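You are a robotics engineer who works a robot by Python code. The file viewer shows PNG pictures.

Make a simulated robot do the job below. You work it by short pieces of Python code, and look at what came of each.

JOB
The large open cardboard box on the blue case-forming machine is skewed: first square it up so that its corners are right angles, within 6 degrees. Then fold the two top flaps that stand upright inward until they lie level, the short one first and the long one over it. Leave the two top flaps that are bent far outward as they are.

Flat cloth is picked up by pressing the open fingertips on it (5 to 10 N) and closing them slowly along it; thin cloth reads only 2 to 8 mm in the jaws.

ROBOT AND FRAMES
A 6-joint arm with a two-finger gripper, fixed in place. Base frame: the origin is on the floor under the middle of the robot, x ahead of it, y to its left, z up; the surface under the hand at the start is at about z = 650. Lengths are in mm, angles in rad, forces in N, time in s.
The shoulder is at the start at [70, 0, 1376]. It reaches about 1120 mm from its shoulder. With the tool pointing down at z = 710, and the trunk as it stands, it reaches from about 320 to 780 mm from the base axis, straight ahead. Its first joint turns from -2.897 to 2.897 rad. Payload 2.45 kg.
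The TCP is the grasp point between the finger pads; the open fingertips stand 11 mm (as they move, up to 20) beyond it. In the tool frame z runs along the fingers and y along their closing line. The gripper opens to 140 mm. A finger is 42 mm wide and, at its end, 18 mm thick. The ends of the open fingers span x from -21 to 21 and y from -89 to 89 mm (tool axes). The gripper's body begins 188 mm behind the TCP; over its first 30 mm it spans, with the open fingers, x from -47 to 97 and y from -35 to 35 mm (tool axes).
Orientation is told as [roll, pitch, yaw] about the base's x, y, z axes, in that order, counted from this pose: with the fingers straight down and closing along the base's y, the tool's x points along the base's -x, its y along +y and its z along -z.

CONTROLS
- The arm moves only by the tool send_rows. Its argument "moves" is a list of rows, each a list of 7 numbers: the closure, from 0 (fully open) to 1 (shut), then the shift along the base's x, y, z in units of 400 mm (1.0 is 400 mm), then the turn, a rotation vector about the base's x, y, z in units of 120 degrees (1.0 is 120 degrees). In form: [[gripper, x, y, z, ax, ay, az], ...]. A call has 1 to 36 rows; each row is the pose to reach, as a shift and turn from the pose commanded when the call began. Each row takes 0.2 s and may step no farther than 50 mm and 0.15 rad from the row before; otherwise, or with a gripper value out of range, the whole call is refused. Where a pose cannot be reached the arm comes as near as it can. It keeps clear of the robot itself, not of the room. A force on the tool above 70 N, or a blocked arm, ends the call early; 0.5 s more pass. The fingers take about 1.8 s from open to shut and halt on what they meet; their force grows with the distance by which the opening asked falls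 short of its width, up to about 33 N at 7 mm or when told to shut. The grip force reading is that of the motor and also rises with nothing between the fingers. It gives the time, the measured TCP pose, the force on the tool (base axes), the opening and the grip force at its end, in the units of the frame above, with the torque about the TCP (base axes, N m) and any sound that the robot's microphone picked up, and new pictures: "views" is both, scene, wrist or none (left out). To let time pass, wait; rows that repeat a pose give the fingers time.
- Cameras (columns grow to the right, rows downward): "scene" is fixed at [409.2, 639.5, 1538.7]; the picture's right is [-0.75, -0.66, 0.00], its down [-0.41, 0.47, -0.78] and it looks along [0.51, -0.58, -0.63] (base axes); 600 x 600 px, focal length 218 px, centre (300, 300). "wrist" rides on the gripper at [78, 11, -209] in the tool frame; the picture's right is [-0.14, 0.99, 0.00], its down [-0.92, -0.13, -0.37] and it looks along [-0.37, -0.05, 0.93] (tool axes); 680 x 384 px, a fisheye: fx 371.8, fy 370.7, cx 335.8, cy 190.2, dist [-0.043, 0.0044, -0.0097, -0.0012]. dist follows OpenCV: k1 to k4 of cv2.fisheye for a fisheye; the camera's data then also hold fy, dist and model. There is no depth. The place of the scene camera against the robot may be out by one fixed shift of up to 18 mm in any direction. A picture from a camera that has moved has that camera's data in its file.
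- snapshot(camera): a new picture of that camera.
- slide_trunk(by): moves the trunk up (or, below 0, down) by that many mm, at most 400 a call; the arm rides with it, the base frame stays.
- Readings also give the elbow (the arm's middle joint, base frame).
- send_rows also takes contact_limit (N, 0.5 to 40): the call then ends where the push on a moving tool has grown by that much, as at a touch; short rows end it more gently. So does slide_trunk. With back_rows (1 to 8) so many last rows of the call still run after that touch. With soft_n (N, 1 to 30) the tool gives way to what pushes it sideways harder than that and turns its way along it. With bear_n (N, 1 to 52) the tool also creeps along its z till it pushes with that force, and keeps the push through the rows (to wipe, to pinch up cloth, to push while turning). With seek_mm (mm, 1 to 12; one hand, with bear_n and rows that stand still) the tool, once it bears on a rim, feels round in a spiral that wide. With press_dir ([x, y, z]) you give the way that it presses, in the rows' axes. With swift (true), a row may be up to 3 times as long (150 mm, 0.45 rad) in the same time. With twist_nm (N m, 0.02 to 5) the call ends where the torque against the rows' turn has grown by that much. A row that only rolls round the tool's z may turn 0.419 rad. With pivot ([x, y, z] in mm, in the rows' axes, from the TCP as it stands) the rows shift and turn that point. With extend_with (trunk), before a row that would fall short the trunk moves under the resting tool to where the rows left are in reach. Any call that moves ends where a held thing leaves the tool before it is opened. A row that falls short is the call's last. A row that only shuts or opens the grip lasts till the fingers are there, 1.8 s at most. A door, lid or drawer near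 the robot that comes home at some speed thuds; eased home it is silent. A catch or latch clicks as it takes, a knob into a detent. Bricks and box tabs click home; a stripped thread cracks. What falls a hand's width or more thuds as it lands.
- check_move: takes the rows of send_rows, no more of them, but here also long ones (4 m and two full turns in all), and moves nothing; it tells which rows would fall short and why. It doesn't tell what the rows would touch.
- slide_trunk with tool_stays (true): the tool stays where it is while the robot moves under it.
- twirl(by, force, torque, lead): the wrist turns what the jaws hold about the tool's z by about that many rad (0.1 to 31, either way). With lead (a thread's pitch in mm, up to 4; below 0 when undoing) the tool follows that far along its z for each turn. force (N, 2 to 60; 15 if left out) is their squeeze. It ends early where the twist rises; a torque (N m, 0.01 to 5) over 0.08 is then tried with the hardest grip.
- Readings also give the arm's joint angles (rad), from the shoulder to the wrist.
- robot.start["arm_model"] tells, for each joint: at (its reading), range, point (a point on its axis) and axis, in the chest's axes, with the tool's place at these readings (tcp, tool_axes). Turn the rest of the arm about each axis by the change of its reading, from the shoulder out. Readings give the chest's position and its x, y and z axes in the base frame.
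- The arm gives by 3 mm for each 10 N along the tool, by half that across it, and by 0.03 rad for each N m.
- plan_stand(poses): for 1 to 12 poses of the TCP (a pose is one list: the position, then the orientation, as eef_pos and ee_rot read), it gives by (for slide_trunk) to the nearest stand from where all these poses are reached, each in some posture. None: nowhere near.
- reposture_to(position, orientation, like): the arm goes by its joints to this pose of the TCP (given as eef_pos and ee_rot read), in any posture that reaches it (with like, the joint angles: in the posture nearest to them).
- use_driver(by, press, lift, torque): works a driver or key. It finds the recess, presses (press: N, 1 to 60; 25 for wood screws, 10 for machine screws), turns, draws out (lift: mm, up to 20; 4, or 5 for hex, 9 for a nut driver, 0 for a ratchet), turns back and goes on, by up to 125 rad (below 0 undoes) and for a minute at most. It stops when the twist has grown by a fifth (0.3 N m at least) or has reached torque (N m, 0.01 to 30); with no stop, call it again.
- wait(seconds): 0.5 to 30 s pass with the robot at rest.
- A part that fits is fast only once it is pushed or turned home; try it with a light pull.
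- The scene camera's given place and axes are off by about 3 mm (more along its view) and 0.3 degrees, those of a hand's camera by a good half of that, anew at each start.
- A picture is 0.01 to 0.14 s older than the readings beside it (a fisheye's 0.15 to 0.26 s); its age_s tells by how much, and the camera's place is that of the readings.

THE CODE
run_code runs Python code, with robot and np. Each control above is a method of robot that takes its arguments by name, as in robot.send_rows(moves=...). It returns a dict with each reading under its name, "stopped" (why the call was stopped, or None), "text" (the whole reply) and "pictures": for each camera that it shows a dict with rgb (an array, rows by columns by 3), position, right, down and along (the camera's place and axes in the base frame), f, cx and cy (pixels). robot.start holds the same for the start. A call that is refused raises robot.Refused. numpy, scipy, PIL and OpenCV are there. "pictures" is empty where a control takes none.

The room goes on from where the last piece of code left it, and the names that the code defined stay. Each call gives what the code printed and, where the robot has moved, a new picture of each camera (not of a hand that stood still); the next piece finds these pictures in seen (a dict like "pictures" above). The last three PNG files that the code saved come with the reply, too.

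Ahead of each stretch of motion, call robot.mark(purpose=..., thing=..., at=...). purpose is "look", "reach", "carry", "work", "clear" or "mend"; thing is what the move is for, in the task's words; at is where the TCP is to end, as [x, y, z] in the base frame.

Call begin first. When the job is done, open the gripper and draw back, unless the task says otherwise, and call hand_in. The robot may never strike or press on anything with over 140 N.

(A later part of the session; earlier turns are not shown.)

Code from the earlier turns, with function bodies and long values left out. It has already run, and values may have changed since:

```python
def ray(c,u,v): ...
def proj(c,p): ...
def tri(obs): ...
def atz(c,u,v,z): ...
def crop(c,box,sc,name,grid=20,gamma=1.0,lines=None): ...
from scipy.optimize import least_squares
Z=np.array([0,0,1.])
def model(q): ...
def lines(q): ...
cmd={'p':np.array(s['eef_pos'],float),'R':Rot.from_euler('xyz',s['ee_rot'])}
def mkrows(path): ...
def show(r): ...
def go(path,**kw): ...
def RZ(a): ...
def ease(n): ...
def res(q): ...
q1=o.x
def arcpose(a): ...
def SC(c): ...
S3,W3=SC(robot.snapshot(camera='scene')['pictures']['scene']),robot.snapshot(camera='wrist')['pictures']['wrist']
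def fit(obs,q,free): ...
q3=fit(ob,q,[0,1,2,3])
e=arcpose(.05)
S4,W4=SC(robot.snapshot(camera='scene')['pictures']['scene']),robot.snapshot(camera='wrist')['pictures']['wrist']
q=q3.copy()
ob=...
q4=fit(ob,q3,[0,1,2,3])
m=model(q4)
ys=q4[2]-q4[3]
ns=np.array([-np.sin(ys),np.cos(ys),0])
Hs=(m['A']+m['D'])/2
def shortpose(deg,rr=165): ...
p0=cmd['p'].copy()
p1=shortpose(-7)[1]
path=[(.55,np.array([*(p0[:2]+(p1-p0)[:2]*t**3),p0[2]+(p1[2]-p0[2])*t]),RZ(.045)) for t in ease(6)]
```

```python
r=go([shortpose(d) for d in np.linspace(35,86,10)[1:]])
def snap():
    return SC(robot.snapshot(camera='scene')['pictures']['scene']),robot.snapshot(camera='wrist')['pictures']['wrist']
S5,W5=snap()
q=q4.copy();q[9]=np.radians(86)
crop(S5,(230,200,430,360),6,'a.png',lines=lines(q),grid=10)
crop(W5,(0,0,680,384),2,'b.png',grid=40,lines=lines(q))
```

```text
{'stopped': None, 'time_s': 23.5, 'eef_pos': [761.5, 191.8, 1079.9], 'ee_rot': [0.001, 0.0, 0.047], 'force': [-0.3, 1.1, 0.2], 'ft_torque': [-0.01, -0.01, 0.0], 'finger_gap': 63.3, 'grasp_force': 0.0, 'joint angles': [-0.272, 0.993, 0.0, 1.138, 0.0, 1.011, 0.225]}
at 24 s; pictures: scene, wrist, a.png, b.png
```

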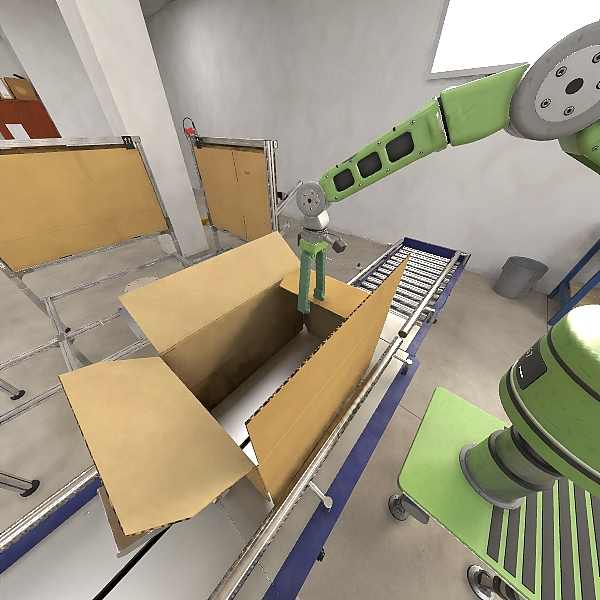

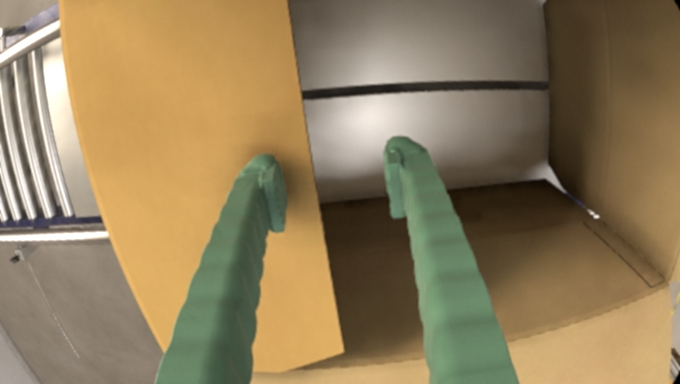

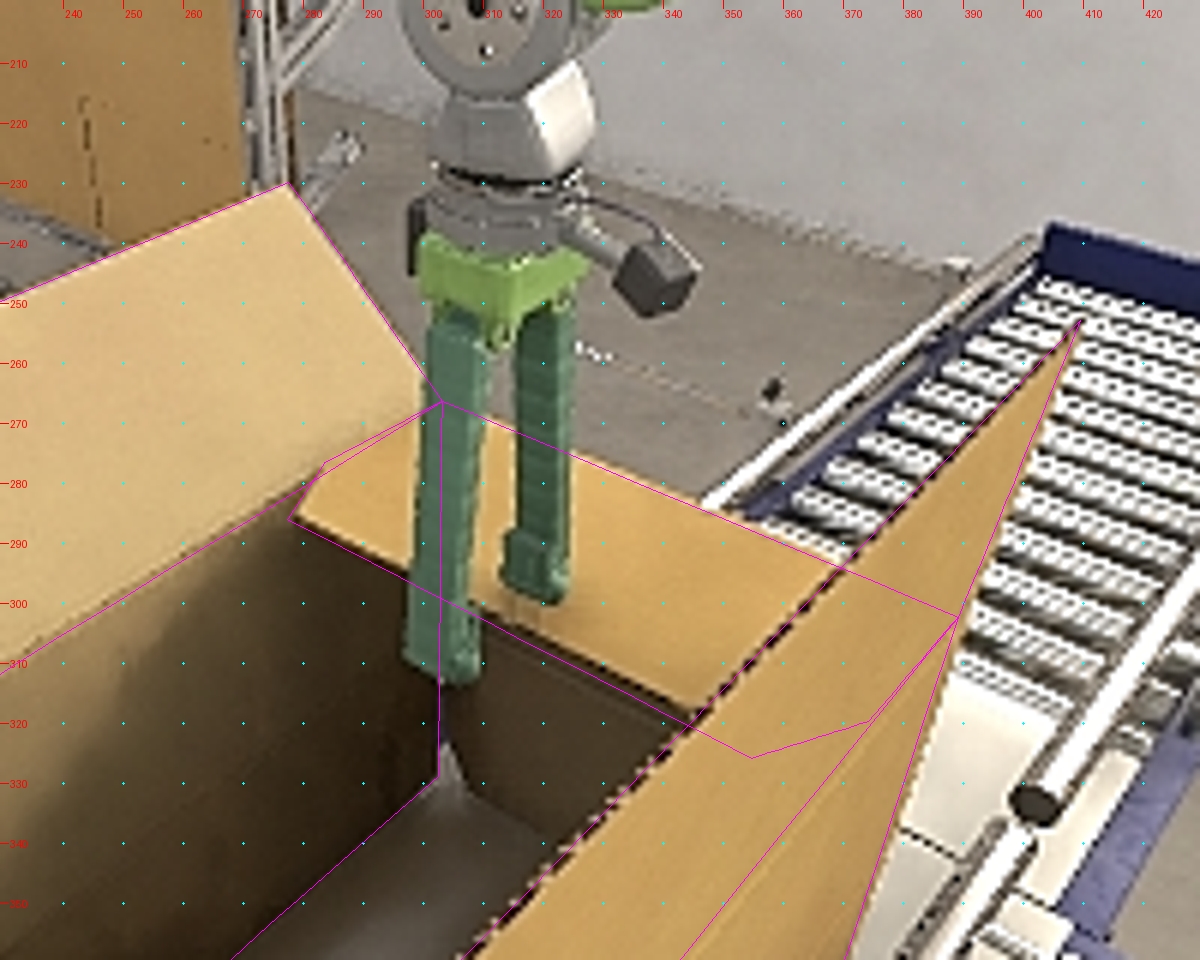

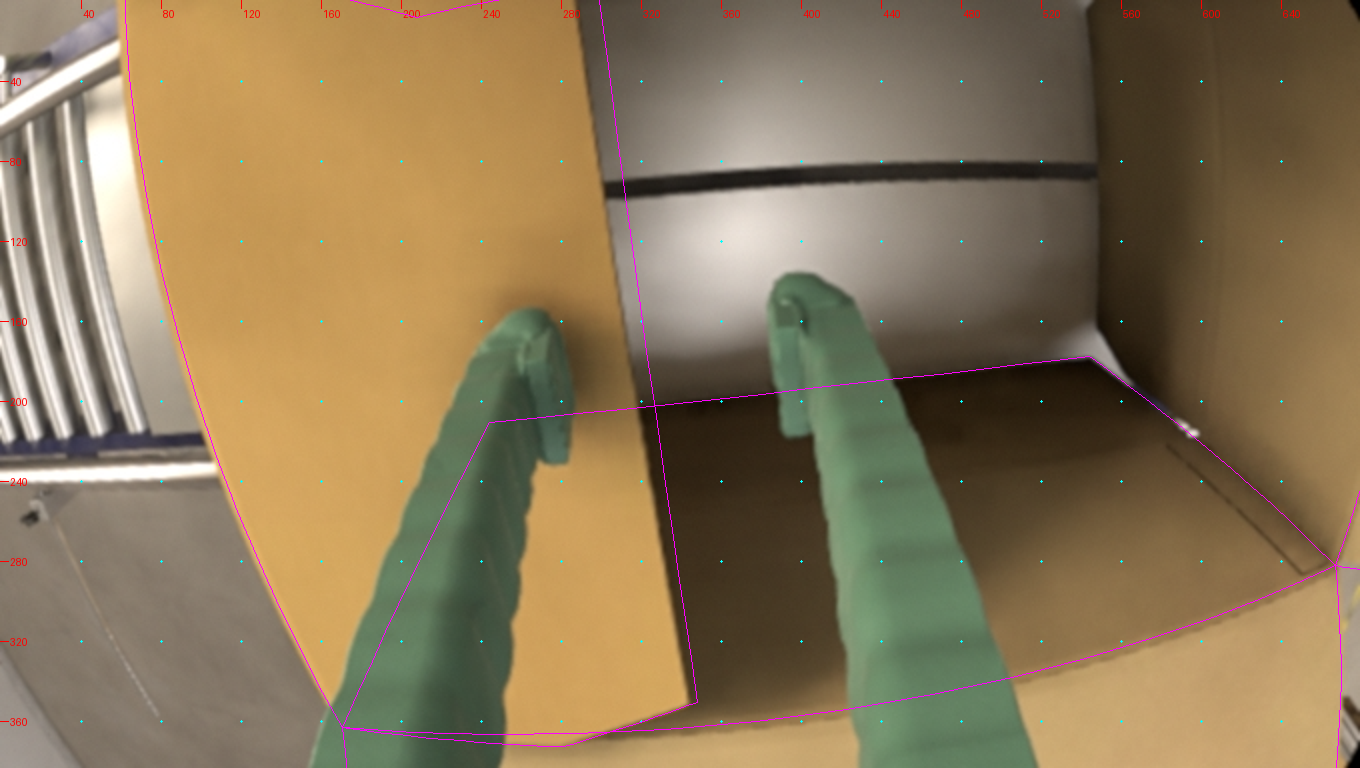

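```python
r=go([shortpose(89),shortpose(91.5)])
nl=np.array([np.cos(q4[2]),np.sin(q4[2]),0]);Hl=(m['A']+m['B'])/2;print(Hl)
def longpose(deg,rr=165):
    t=np.radians(deg);u=np.sin(t)*nl+np.cos(t)*Z;n=np.cos(t)*nl-np.sin(t)*Z
    return (0.55,Hl+rr*u-11.5*n-12*nl+9*Z,RZ(.026))
robot.mark(purpose='reach',thing='outer side of the upright long flap',at=longpose(-9)[1].tolist())
p0=cmd['p'].copy()
r=go([(.55,p0+d,RZ(.04)) for d in np.array([[0,0,15],[-3,1,45],[-10,4,85],[-22,9,120],[-32,13,140]])])
S6,W6=snap()
q=q4.copy();q[9]=np.radians(90)
crop(S6,(230,200,430,360),6,'a.png',lines=lines(q),grid=10)
crop(W6,(0,0,680,384),2,'b.png',grid=40,lines=lines(q))
```

```text
{'stopped': None, 'time_s': 24.3, 'eef_pos': [761.6, 193.8, 1064.0], 'ee_rot': [0.001, 0.0, 0.047], 'force': [0.7, -0.4, 0.5], 'ft_torque': [-0.02, 0.0, -0.01], 'finger_gap': 63.3, 'grasp_force': 0.0, 'joint angles': [-0.274, 1.016, 0.0, 1.138, 0.0, 0.99, 0.227]}
[ 563.31228253  291.24933621 1047.15136989]
{'stopped': None, 'time_s': 25.8, 'eef_pos': [729.8, 207.2, 1203.0], 'ee_rot': [-0.001, -0.002, 0.038], 'force': [0.8, -0.8, -0.1], 'ft_torque': [0.03, -0.01, -0.03], 'finger_gap': 63.3, 'grasp_force': 0.1, 'joint angles': [-0.305, 0.789, 0.0, 1.196, 0.0, 1.155, 0.267]}
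at 26 s; pictures: scene, wrist, a.png, b.png
```

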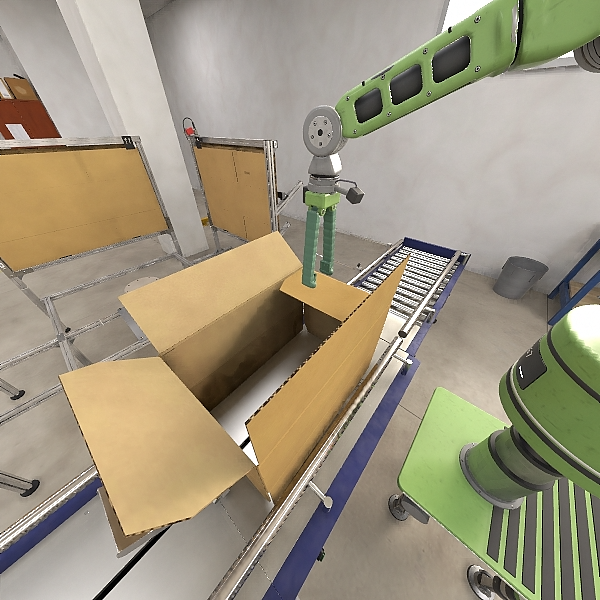

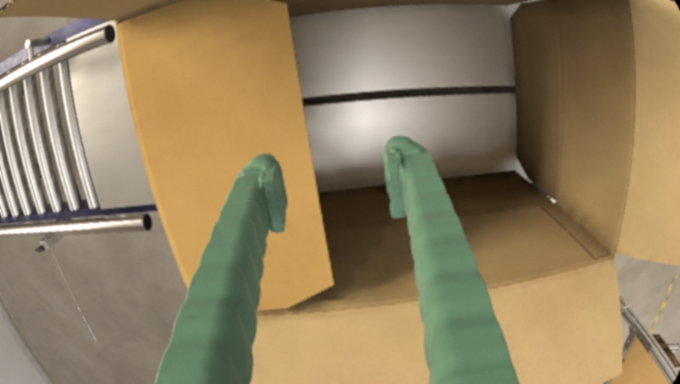

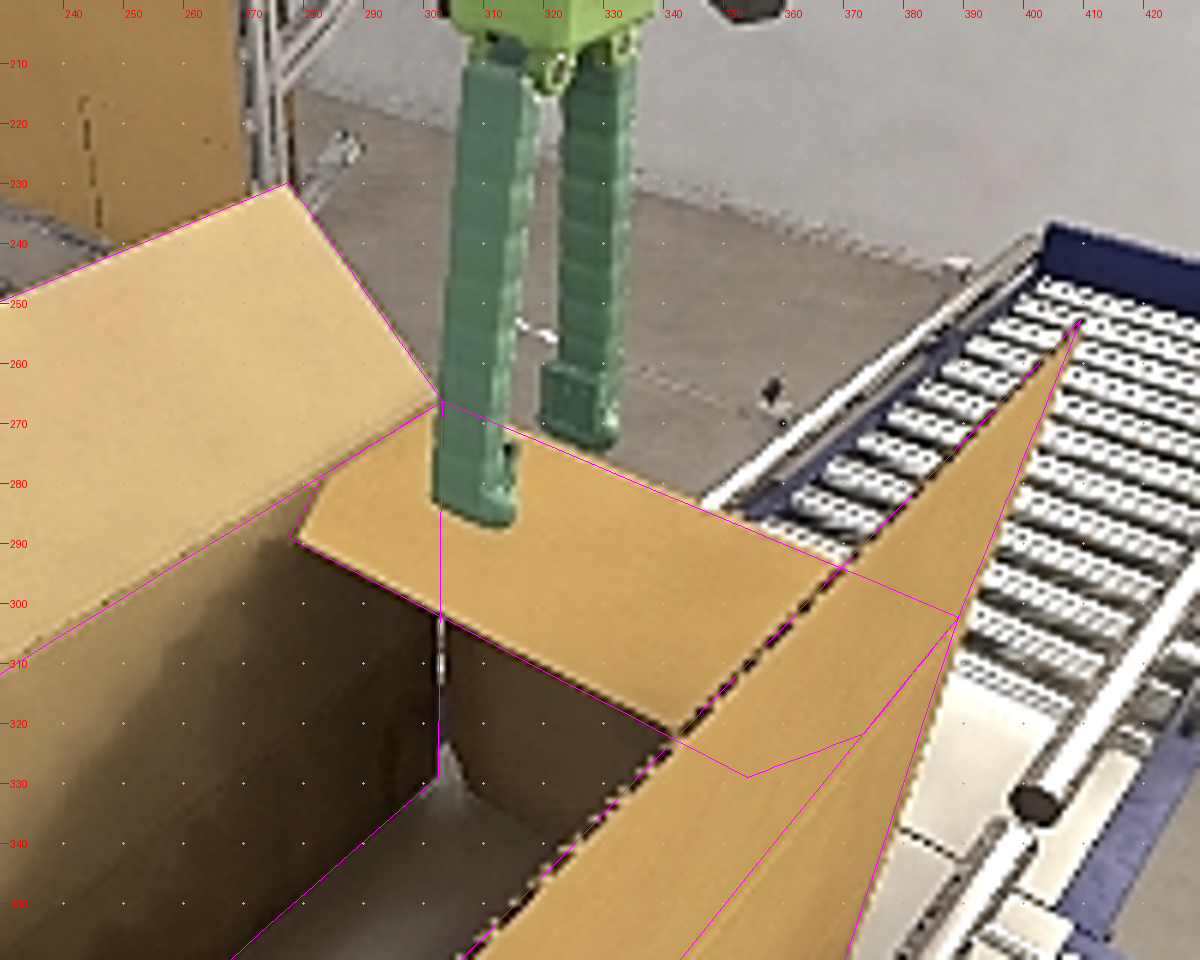

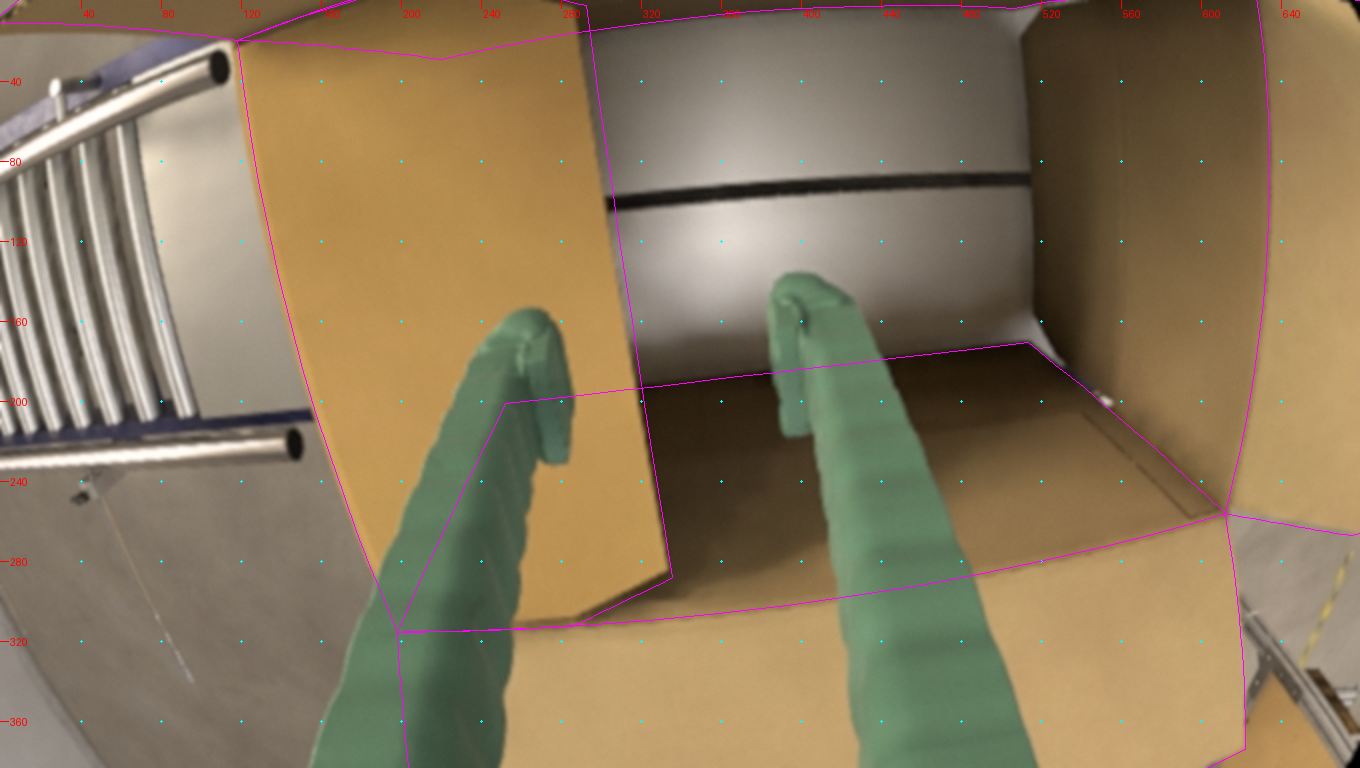

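```python
from scipy.interpolate import CubicSpline
wp=np.array([cmd['p'],[695,222,1262],[625,252,1303],[555,280,1305],[513,289,1272],longpose(-9)[1]])
d=np.r_[0,np.cumsum(np.linalg.norm(np.diff(wp,axis=0),axis=1))];cs=CubicSpline(d/d[-1],wp)
path=[(.55,cs(t),RZ(.04-.014*t)) for t in ease(13)]
fold=[longpose(a) for a in np.linspace(-9,84,17)[1:]]
print(np.array([p[1] for p in path]).round());print(robot.check_move(moves=mkrows(path+fold))['text'])
r=go(path)
if not r['stopped']:
    robot.mark(purpose='work',thing='fold the long flap inward over the short one',at=longpose(90)[1].tolist())
    r=go(fold[:7])
```

```text
[[ 727.  208. 1209.]
 [ 721.  211. 1224.]
 [ 709.  216. 1245.]
 [ 690.  224. 1267.]
 [ 663.  236. 1287.]
 [ 630.  250. 1301.]
 [ 594.  266. 1309.]
 [ 558.  279. 1306.]
 [ 527.  287. 1289.]
 [ 509.  290. 1264.]
 [ 506.  290. 1241.]
 [ 511.  290. 1224.]
 [ 514.  290. 1217.]]
every row is in reach
{'stopped': None, 'time_s': 28.8, 'eef_pos': [512.7, 290.4, 1217.9], 'ee_rot': [0.0, 0.005, 0.029], 'force': [-0.4, -1.0, 0.2], 'ft_torque': [-0.03, -0.01, 0.0], 'finger_gap': 63.3, 'grasp_force': 0.0, 'joint angles': [-0.579, 0.412, 0.0, 1.819, 0.003, 0.915, 0.55]}
{'stopped': None, 'time_s': 30.6, 'eef_pos': [628.0, 294.2, 1202.6], 'ee_rot': [0.0, 0.007, 0.027], 'force': [-0.1, 0.3, -0.2], 'ft_torque': [0.04, 0.01, -0.04], 'finger_gap': 63.3, 'grasp_force': 0.0, 'joint angles': [-0.483, 0.642, 0.0, 1.468, 0.003, 1.037, 0.454]}
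at 31 s; pictures: scene, wrist
```

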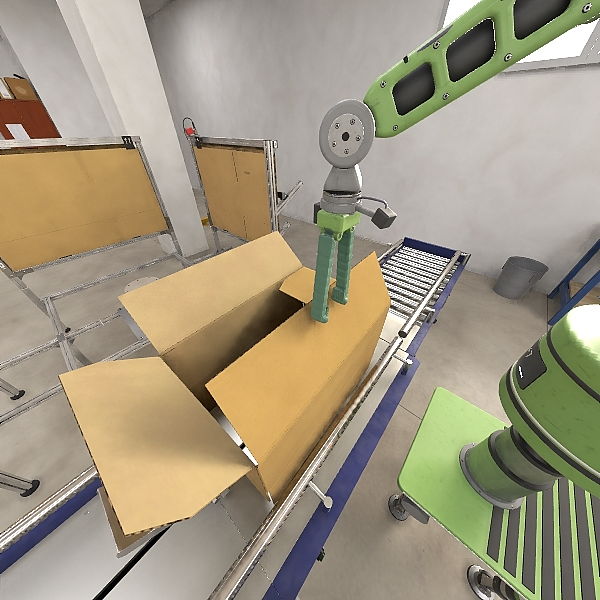

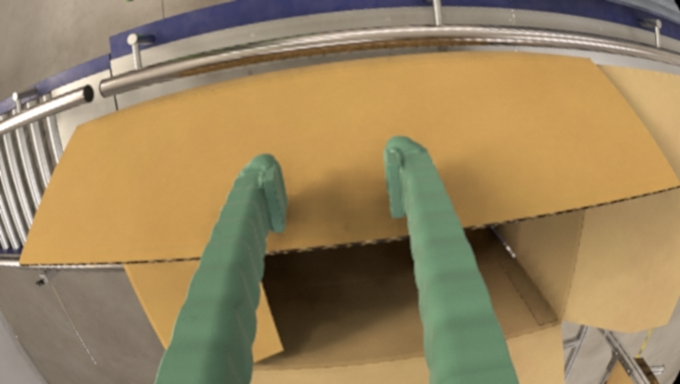

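```python
r=go(fold[7:])
S7,W7=snap()
q=q4.copy();q[9]=np.radians(90);q[8]=np.radians(84)
crop(S7,(130,220,430,510),4,'a.png',lines=lines(q),grid=10)
crop(W7,(0,0,680,384),2,'b.png',grid=40,lines=lines(q))
```

```text
{'stopped': None, 'time_s': 32.9, 'eef_pos': [711.5, 294.9, 1084.3], 'ee_rot': [0.0, 0.005, 0.029], 'force': [0.3, 0.8, -0.1], 'ft_torque': [0.01, 0.01, 0.02], 'finger_gap': 63.3, 'grasp_force': 0.0, 'joint angles': [-0.429, 0.963, 0.0, 1.185, 0.002, 0.997, 0.4]}
at 33 s; pictures: scene, wrist, a.png, b.png
```

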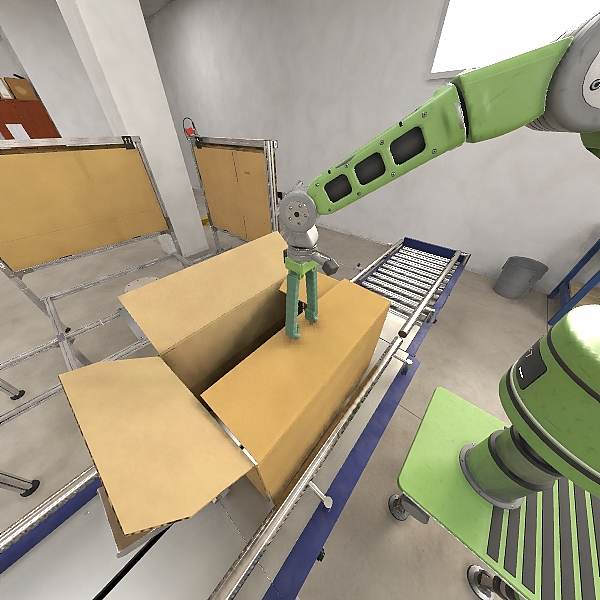

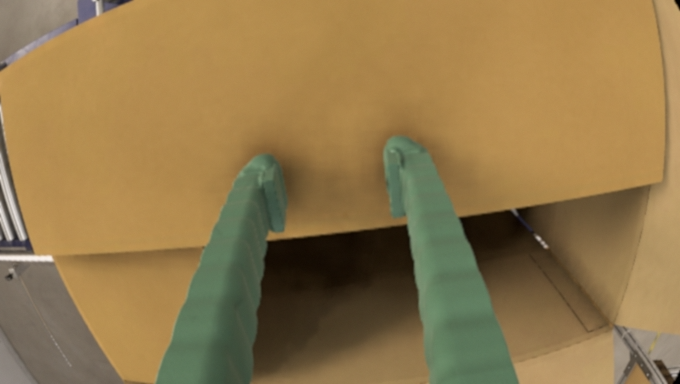

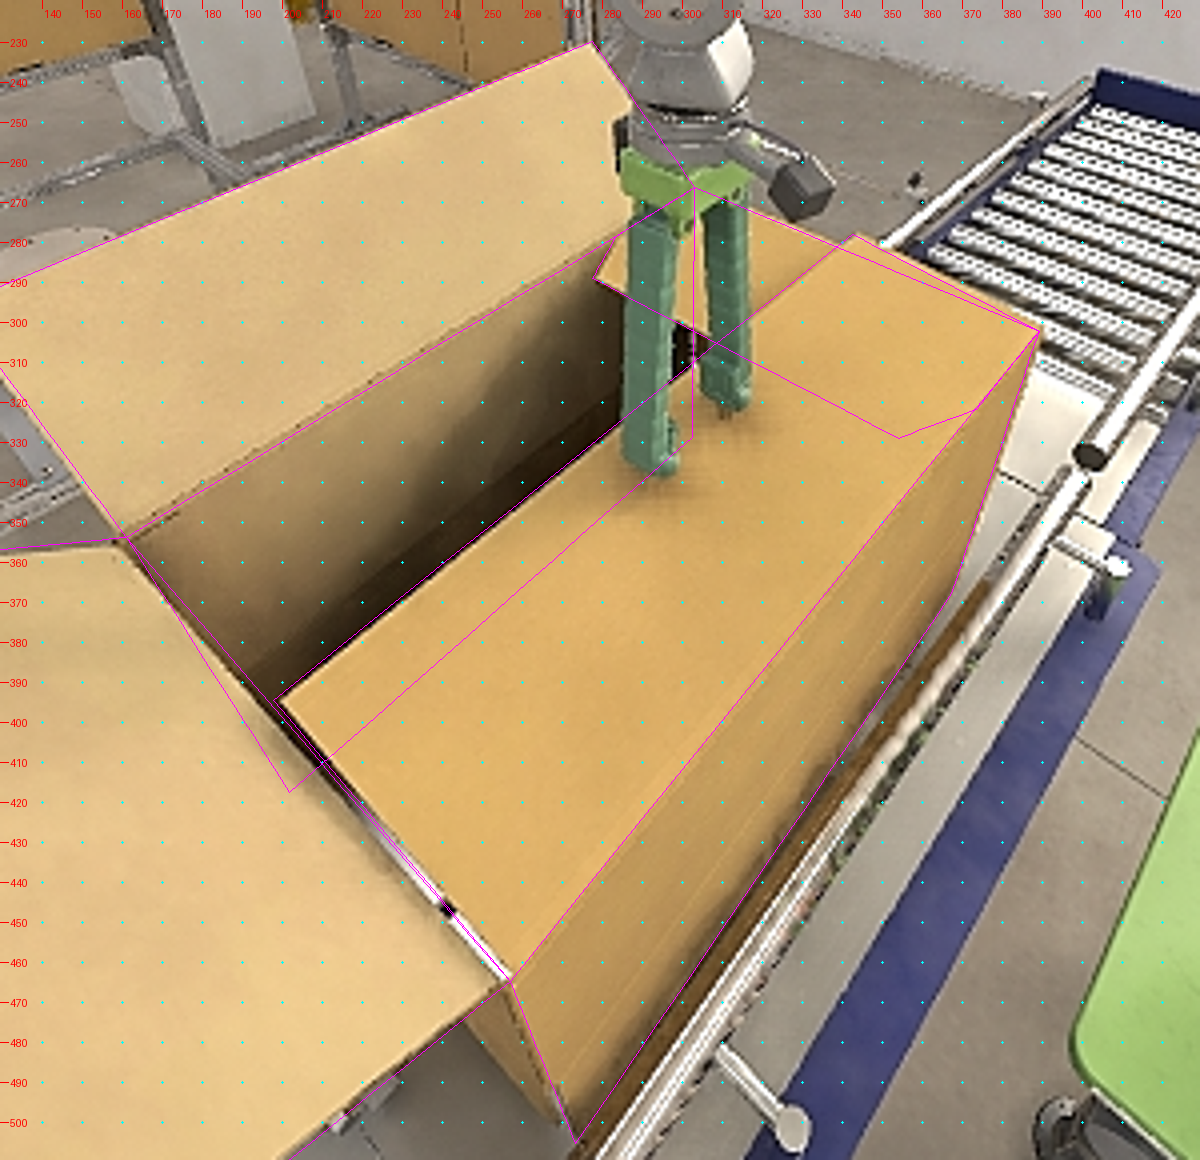

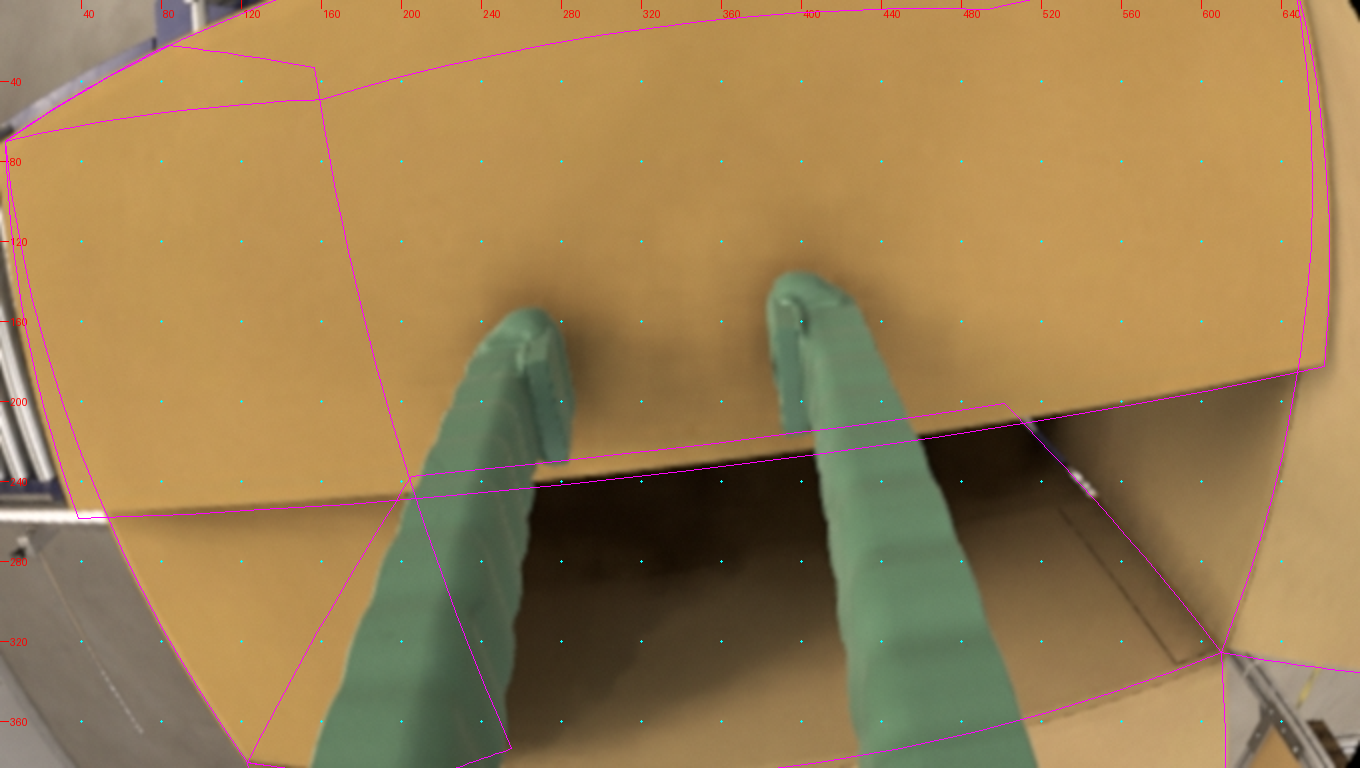

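```python
r=go([longpose(87),longpose(90)],contact_limit=8)
p0=cmd['p'].copy();p1=np.array([650,295,1340.])
robot.mark(purpose='clear',thing='folded box',at=p1.tolist())
r=go([(.55*(1-t),np.array([*(p0[:2]+(p1-p0)[:2]*t*t),p0[2]+(p1[2]-p0[2])*t]),RZ(.026)) for t in ease(11)])
S8,W8=snap()
q=q4.copy();q[9]=np.radians(90);q[8]=np.radians(90)
crop(S8,(50,220,430,550),3,'a.png',lines=lines(q),grid=20)
crop(W8,(0,0,680,384),2,'b.png',grid=40,lines=lines(q))
```

```text
{'stopped': None, 'time_s': 33.9, 'eef_pos': [714.1, 294.8, 1071.3], 'ee_rot': [0.0, 0.003, 0.029], 'force': [-1.2, -1.0, 5.7], 'ft_torque': [-0.05, 0.05, -0.01], 'finger_gap': 64.0, 'grasp_force': 0.3, 'joint angles': [-0.429, 0.99, 0.0, 1.176, 0.002, 0.979, 0.4]}
{'stopped': None, 'time_s': 36.6, 'eef_pos': [649.7, 293.6, 1341.1], 'ee_rot': [0.004, 0.001, 0.03], 'force': [-1.7, -0.2, 0.7], 'ft_torque': [0.06, -0.02, 0.0], 'finger_gap': 140.1, 'grasp_force': 0.1, 'joint angles': [-0.469, 0.593, 0.0, 1.178, 0.003, 1.37, 0.44]}
at 37 s; pictures: scene, wrist, a.png, b.png
```

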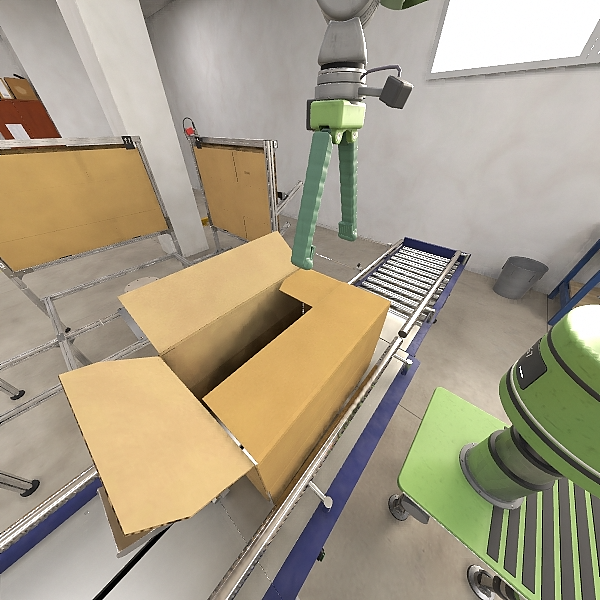

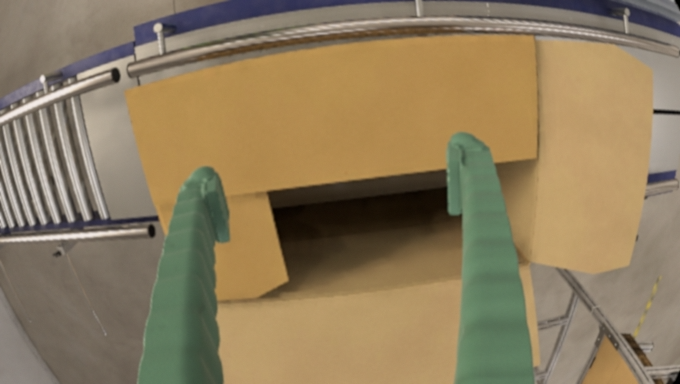

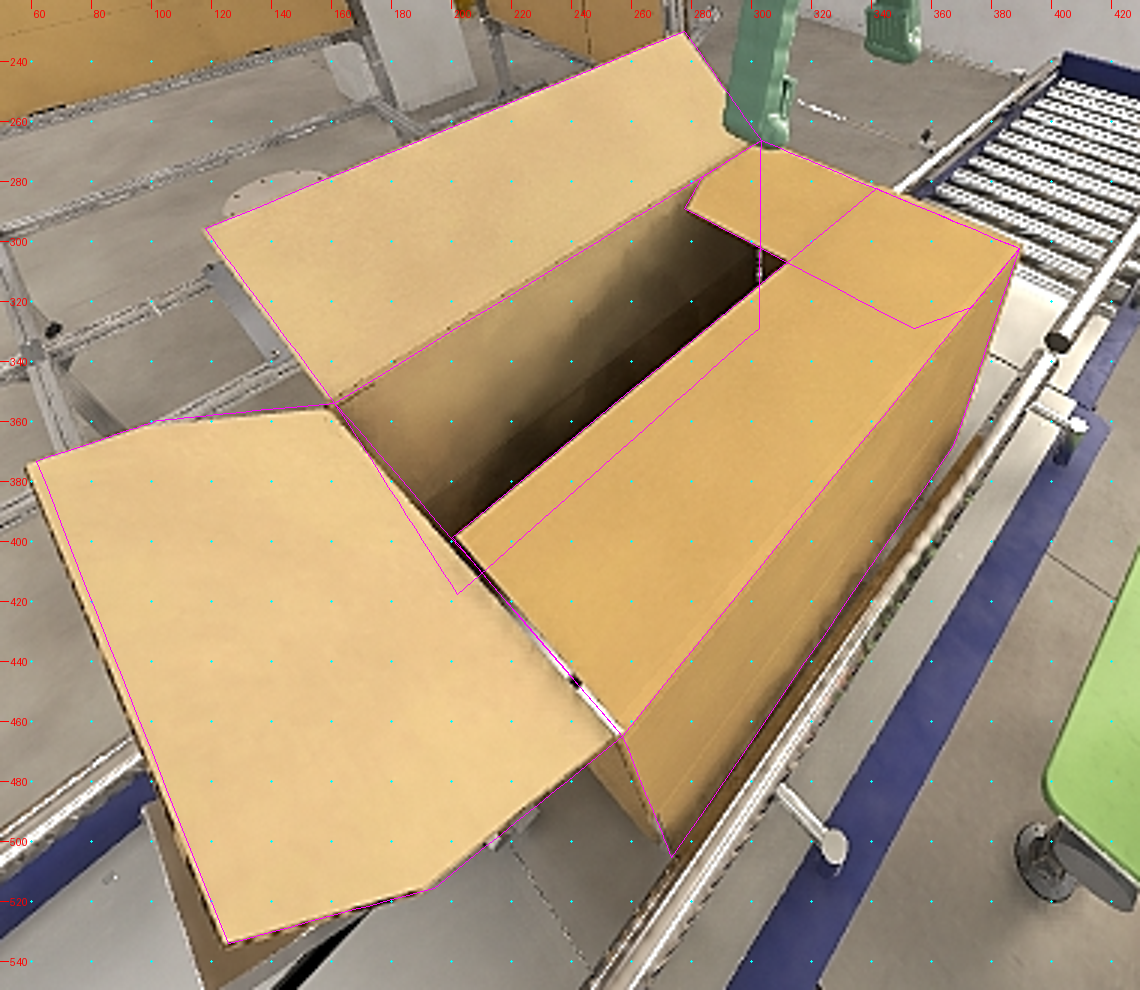

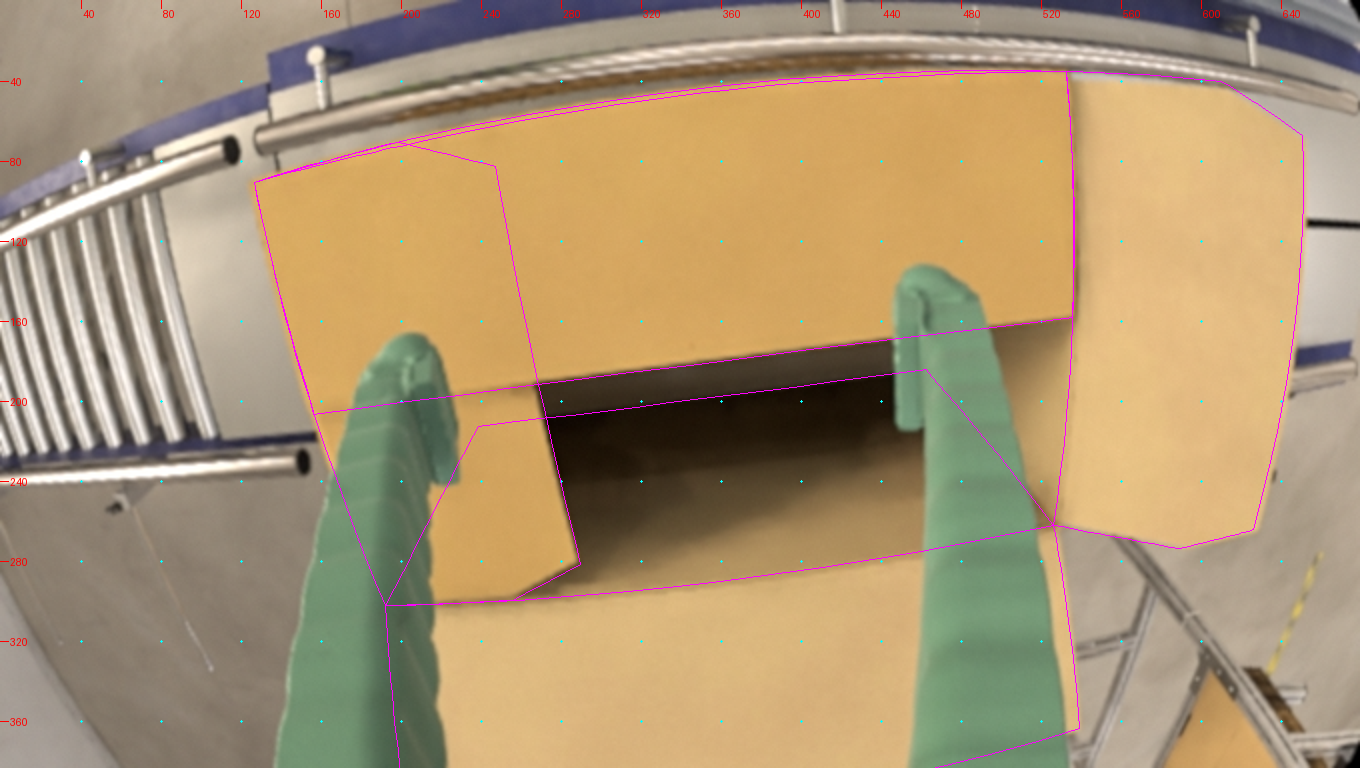

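```python
ob=[('A',S8,(390,301.5)),('B',S8,(257.5,464.5)),('C',S8,(160,355)),('Bt',S8,(201.5,398.5)),('Ct',S8,(117.5,296)),('Dt',S8,(277.5,230)),('Bs',S8,(125,535)),('Cs',S8,(58.5,374.5)),('Ds',S8,(278.5,289)),
('A',W8,(125,91)),('B',W8,(534,35)),('C',W8,(527,262)),('Bt',W8,(536,158)),('Ds',W8,(288.5,280)),('Bs',W8,(652,68)),('Cs',W8,(629,265)),('Ct',W8,(540,365))]
qf=fit(ob,q,[0,1,2,3,8,9,10,11]);print(np.degrees(qf[8:12]).round(1),'start',np.degrees(q1[8:12]).round(1))
```

```text
[ 569.63   -16.232    0.022   -0.011  615.459  391.441 1047.151  194.753    1.575    1.571    0.849    0.897   32.373] skew deg -0.6 res [-0.3  1.1 -0.7  0.3  0.3 -0.7 -1.1  0.1 -0.4  0.   0.2  0.1  0.2 -0.1  1.8 -0.2 -0.8  0.6  1.7 -1.5 -1.3  0.7  0.4  0.  -0.8  0.6  2.3  0.5 -1.3
 -0.9 -2.1 -1.1  0.  -1.2]
[90.2 90.  48.6 51.4] start [-3.1 -6.1 48.7 51.3]
at 37 s; pictures: none, as the robot has not moved
```

Request:
hand_in()

```text
Handed in.
```

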